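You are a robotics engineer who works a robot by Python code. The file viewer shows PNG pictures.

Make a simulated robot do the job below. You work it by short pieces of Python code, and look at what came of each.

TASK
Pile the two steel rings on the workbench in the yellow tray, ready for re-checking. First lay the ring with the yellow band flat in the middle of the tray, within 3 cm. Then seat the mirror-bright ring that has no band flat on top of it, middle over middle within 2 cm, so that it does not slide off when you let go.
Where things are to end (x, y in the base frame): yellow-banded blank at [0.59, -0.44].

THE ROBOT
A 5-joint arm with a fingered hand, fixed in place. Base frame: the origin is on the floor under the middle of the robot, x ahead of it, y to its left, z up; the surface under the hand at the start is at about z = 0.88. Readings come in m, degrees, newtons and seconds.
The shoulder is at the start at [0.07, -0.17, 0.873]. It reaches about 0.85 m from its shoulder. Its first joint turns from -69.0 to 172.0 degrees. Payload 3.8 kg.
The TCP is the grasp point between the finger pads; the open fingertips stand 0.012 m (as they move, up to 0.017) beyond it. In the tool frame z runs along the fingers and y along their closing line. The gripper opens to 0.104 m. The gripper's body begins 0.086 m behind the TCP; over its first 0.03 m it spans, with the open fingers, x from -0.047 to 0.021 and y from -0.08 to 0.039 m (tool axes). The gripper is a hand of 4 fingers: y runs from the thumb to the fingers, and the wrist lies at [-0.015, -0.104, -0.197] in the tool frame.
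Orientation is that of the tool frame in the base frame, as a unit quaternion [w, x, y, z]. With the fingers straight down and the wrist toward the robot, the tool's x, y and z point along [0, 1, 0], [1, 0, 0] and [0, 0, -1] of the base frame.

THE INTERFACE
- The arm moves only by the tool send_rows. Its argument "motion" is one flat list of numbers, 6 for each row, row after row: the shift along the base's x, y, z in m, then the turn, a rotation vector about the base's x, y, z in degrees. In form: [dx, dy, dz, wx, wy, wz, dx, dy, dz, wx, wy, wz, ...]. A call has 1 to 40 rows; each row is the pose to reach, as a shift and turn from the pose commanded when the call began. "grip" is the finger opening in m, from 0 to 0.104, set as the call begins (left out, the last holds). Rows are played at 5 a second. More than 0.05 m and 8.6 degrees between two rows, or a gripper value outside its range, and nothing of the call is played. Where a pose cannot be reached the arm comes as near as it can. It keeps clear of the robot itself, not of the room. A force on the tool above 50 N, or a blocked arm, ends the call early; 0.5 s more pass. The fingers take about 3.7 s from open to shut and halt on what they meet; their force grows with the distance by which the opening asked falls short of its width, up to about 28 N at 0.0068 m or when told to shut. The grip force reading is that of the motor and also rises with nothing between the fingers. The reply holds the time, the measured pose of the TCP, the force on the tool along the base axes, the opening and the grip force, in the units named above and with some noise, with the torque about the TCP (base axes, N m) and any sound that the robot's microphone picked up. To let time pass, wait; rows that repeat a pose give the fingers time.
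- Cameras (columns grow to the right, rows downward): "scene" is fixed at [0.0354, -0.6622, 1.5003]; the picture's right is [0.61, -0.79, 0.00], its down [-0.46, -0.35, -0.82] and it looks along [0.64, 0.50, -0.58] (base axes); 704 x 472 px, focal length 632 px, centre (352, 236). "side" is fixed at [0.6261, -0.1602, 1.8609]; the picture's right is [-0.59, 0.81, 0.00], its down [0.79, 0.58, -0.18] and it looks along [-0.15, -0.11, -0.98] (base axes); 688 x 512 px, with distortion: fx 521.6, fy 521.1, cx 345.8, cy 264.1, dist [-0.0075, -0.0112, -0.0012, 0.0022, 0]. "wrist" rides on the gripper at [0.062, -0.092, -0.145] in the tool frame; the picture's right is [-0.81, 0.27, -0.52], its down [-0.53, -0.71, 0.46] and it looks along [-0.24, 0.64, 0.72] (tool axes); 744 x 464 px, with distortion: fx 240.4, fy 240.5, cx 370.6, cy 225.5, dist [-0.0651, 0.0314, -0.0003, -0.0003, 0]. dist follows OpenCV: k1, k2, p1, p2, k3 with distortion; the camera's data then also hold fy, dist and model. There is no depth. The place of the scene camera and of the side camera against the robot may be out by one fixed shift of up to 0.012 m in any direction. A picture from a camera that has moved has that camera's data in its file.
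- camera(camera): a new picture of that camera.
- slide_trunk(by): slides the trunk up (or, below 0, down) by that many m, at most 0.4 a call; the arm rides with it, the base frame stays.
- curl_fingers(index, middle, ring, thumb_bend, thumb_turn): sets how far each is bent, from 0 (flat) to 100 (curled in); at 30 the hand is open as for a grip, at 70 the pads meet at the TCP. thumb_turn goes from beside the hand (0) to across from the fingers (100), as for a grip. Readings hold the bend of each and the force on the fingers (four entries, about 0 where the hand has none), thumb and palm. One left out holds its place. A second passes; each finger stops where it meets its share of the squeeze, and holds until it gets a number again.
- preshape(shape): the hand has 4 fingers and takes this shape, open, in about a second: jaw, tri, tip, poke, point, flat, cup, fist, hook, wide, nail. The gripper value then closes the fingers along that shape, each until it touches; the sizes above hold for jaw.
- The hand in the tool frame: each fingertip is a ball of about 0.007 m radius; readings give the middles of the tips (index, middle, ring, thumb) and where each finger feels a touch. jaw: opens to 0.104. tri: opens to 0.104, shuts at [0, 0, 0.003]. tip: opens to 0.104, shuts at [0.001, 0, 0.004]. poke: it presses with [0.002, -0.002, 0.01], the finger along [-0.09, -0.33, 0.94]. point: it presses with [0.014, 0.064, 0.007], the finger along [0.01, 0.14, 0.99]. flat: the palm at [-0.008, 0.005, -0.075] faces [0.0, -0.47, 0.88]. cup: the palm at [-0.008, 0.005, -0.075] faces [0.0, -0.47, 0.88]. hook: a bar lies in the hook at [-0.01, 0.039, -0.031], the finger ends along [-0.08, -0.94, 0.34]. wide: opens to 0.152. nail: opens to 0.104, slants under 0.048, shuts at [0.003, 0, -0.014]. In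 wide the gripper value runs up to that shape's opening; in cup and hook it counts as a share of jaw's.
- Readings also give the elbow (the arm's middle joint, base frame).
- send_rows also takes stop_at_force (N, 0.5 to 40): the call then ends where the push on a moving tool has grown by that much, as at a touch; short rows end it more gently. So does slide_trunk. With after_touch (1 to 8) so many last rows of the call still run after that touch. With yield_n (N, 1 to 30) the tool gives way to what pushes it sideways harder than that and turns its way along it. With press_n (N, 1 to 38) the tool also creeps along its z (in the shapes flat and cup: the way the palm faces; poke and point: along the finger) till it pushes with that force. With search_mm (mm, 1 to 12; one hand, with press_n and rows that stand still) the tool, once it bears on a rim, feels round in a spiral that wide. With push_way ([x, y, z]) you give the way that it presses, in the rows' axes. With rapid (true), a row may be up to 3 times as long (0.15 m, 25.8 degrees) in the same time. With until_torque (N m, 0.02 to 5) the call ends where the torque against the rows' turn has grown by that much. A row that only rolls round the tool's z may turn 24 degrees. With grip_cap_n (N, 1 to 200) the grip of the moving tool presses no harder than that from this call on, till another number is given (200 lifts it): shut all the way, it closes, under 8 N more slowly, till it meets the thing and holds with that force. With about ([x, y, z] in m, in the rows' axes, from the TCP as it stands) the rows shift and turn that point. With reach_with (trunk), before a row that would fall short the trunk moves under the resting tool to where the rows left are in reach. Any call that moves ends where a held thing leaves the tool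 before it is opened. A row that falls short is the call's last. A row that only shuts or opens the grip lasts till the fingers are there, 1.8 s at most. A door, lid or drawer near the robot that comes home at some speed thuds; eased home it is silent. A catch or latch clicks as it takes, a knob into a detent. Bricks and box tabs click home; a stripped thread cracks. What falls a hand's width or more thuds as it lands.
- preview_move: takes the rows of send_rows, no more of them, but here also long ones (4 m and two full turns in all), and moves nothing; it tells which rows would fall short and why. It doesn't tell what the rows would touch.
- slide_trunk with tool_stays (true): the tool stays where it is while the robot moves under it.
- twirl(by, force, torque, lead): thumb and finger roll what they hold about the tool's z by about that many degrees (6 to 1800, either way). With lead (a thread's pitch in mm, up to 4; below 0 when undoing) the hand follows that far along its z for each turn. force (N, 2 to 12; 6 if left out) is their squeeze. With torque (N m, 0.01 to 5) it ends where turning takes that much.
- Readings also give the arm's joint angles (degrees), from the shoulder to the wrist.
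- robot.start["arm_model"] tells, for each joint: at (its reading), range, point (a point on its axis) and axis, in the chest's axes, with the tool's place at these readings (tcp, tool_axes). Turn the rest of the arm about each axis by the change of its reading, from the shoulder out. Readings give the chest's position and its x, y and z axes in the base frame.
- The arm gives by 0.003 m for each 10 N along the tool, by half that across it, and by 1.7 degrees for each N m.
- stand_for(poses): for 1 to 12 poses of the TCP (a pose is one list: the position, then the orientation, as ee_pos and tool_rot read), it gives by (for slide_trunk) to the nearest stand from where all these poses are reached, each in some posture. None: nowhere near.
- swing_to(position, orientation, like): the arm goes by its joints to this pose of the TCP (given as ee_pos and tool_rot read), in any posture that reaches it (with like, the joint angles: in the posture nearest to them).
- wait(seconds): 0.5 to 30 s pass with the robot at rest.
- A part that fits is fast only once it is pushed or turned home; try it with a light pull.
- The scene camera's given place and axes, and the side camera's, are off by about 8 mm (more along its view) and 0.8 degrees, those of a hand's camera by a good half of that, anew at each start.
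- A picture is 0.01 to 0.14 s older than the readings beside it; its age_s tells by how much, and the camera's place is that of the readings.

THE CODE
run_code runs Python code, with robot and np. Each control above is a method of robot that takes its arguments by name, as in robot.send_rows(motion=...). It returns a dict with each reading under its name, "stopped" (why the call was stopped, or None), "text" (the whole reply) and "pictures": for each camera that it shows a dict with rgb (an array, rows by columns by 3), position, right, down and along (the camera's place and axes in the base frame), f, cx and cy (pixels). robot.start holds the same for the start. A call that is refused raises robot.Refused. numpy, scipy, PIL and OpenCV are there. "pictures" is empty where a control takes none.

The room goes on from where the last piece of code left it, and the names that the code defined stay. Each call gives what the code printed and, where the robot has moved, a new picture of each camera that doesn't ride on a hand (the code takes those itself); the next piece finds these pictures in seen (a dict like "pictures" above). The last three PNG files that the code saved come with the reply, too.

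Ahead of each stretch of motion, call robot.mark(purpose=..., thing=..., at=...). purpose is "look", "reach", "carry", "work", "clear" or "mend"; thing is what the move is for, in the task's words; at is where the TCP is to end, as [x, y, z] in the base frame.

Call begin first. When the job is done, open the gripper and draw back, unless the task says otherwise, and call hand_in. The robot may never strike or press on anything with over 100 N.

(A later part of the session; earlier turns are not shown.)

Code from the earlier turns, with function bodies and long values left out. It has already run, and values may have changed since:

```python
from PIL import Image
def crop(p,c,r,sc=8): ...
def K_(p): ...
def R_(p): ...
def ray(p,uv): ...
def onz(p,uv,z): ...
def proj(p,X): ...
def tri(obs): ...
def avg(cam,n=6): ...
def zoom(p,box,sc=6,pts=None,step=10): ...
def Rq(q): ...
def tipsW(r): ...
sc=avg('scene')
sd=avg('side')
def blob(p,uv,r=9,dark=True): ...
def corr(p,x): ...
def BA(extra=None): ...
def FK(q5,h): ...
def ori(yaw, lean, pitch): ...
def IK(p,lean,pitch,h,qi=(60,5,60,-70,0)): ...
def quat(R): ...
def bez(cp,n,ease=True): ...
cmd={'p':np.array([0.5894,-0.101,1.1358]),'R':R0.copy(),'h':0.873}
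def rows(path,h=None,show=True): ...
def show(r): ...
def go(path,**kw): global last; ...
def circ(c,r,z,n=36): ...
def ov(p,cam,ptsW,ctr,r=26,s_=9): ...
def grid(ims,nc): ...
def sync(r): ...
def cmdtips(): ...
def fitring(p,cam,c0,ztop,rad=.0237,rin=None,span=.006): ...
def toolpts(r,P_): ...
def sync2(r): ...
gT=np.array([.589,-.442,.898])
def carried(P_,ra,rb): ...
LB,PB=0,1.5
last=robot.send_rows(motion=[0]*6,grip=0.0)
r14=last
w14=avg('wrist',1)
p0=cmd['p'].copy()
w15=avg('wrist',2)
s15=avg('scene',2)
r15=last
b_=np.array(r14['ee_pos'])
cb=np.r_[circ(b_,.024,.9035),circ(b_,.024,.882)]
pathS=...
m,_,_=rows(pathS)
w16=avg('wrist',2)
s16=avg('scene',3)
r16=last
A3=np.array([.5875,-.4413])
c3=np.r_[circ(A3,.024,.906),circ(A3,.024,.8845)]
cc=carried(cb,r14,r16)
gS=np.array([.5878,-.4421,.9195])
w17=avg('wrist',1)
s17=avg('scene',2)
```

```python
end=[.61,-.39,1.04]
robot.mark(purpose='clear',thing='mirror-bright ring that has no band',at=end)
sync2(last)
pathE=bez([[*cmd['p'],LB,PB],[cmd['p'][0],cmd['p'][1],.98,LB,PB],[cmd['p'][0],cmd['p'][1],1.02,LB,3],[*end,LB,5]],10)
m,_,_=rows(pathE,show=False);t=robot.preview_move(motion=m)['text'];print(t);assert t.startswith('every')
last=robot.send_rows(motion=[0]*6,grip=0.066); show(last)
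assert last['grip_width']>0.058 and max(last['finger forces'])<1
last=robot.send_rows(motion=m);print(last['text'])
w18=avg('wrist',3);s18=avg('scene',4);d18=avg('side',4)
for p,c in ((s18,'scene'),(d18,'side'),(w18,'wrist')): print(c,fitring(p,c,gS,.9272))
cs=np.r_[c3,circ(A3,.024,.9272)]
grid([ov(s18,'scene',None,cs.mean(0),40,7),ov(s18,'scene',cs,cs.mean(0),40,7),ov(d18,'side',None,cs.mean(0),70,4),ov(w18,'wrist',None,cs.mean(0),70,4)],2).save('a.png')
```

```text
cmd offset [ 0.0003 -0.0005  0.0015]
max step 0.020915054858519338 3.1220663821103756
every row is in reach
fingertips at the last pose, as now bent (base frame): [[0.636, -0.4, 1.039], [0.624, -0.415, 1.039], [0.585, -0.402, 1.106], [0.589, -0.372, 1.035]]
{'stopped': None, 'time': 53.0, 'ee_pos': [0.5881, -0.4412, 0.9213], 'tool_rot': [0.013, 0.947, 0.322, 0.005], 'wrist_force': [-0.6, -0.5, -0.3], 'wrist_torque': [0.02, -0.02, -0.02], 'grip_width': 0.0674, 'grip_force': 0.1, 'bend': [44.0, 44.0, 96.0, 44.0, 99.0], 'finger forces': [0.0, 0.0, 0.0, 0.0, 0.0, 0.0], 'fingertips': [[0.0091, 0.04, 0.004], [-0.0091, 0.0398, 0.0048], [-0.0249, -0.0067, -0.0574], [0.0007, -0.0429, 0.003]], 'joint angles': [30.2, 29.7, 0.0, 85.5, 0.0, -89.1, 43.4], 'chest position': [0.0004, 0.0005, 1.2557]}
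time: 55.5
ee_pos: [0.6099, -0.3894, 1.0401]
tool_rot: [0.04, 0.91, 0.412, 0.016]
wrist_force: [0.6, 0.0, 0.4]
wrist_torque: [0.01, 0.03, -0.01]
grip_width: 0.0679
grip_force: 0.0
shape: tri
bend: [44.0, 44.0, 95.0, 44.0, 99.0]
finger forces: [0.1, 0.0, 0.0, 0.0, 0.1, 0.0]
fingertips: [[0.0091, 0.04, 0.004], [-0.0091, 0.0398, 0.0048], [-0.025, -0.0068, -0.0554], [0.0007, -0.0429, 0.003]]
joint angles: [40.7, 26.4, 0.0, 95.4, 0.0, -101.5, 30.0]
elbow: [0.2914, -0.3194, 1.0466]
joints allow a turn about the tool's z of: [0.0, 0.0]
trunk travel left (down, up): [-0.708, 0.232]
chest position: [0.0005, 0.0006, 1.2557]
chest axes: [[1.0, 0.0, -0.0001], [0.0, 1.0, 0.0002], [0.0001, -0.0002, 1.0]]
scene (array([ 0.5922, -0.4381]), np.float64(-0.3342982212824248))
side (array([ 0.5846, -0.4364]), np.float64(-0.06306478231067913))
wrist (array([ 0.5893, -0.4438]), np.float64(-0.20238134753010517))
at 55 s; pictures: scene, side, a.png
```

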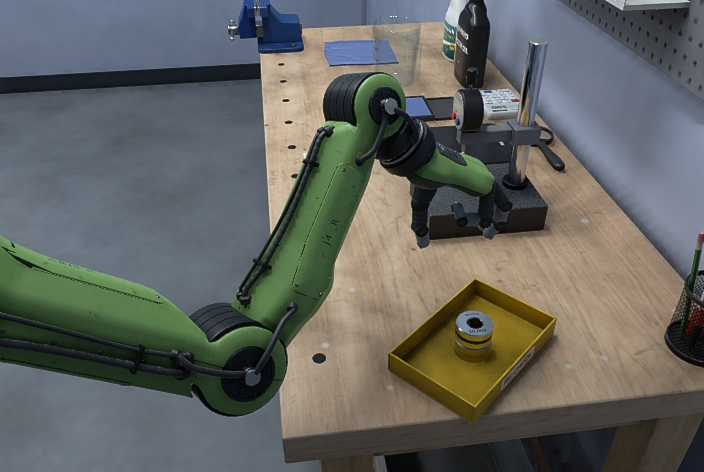

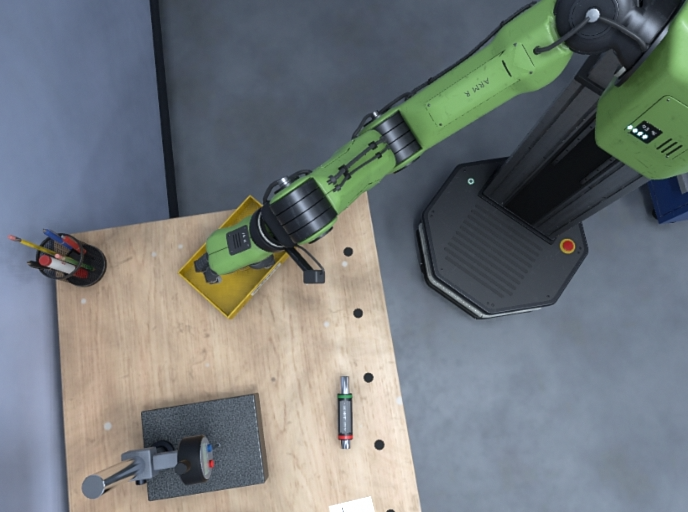

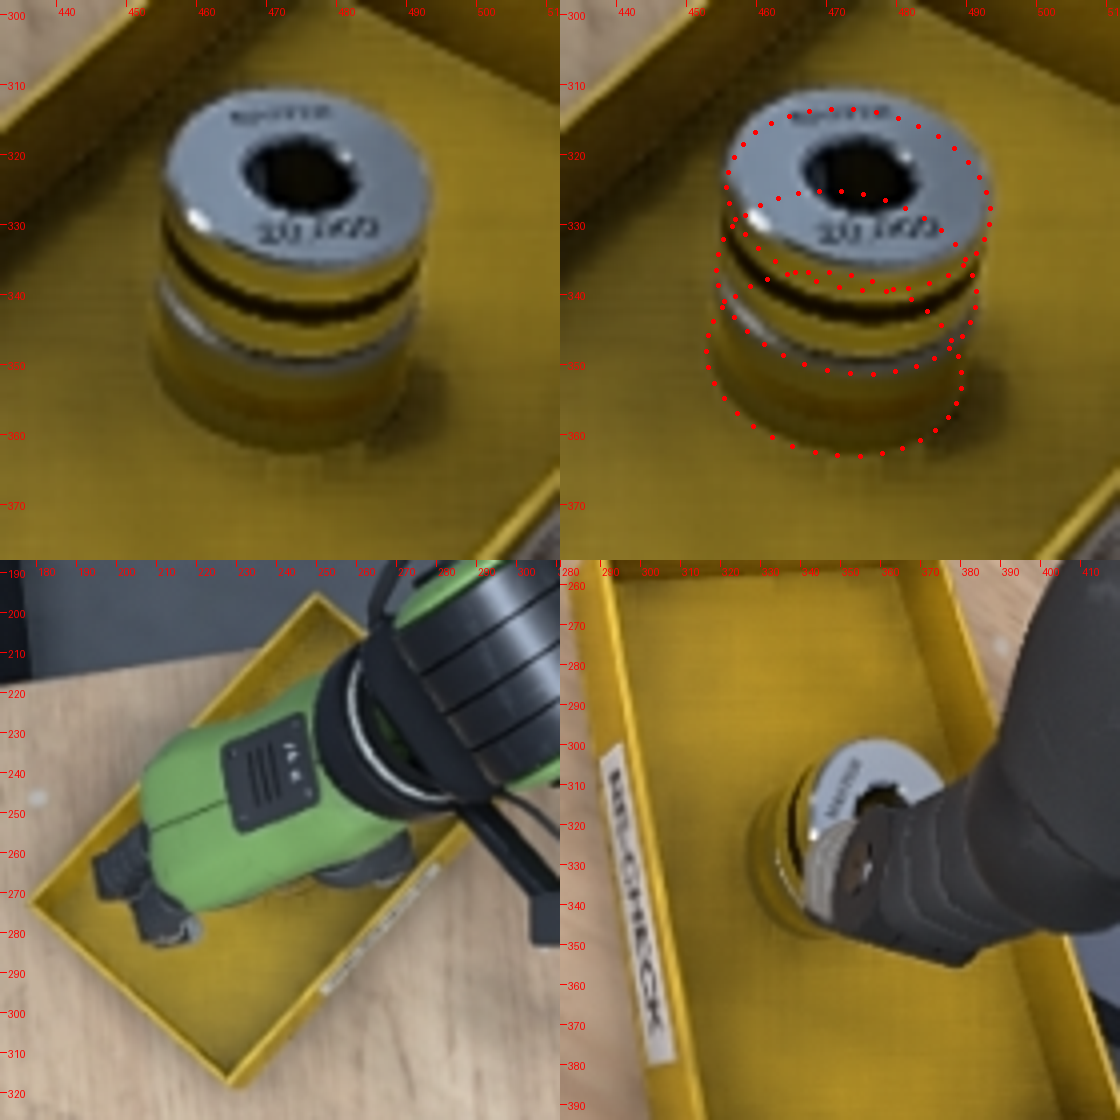

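```python
import time; time.sleep(1.0)
s19=avg('scene',4);d19=avg('side',4);w19=avg('wrist',3)
for z in (.9272,.929,.9305): print(z,fitring(s18,'scene',gS,z)[0],fitring(s19,'scene',gS,z)[0],fitring(w19,'wrist',gS,z)[0])
df=lambda a,b: Image.fromarray(np.clip(np.abs(a['rgb'].astype(int)-b['rgb'])*3,0,255).astype(np.uint8))
grid([df(s19,sc),df(d19,sd)],2).save('a.png')
```

```text
0.9272 [ 0.5922 -0.4381] [ 0.5922 -0.4381] [ 0.5894 -0.4438]
0.929 [ 0.5904 -0.439 ] [ 0.5904 -0.439 ] [ 0.589  -0.4421]
0.9305 [ 0.5889 -0.4396] [ 0.5889 -0.4396] [ 0.5888 -0.4411]
at 55 s; pictures: a.png
```

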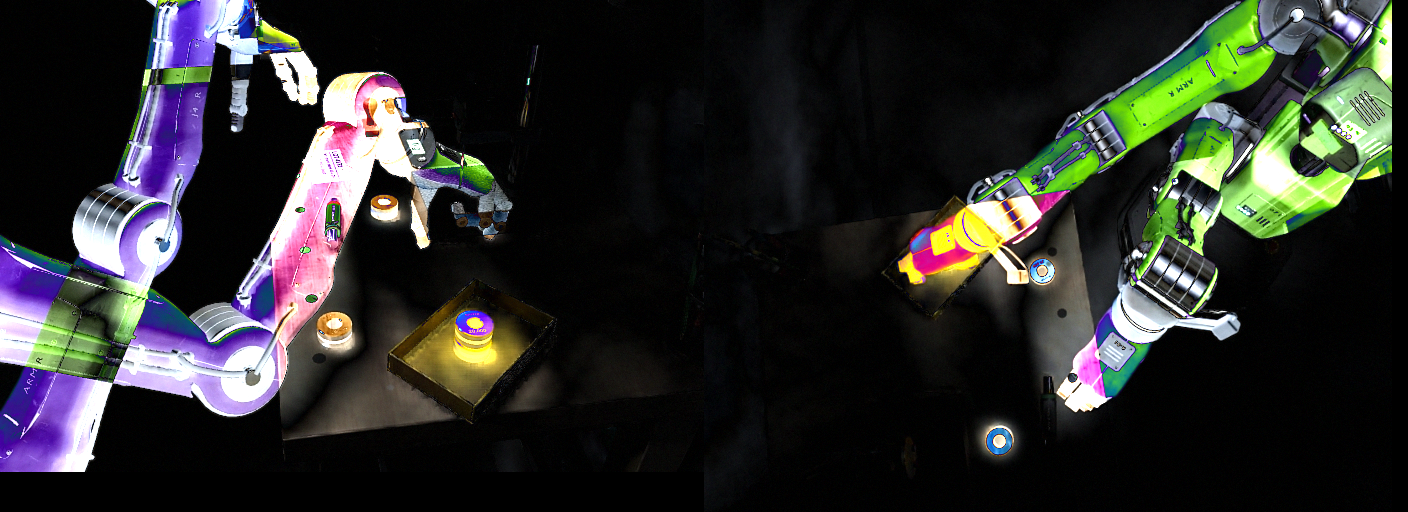

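Request:
hand_in()

```text
Handed in.
```

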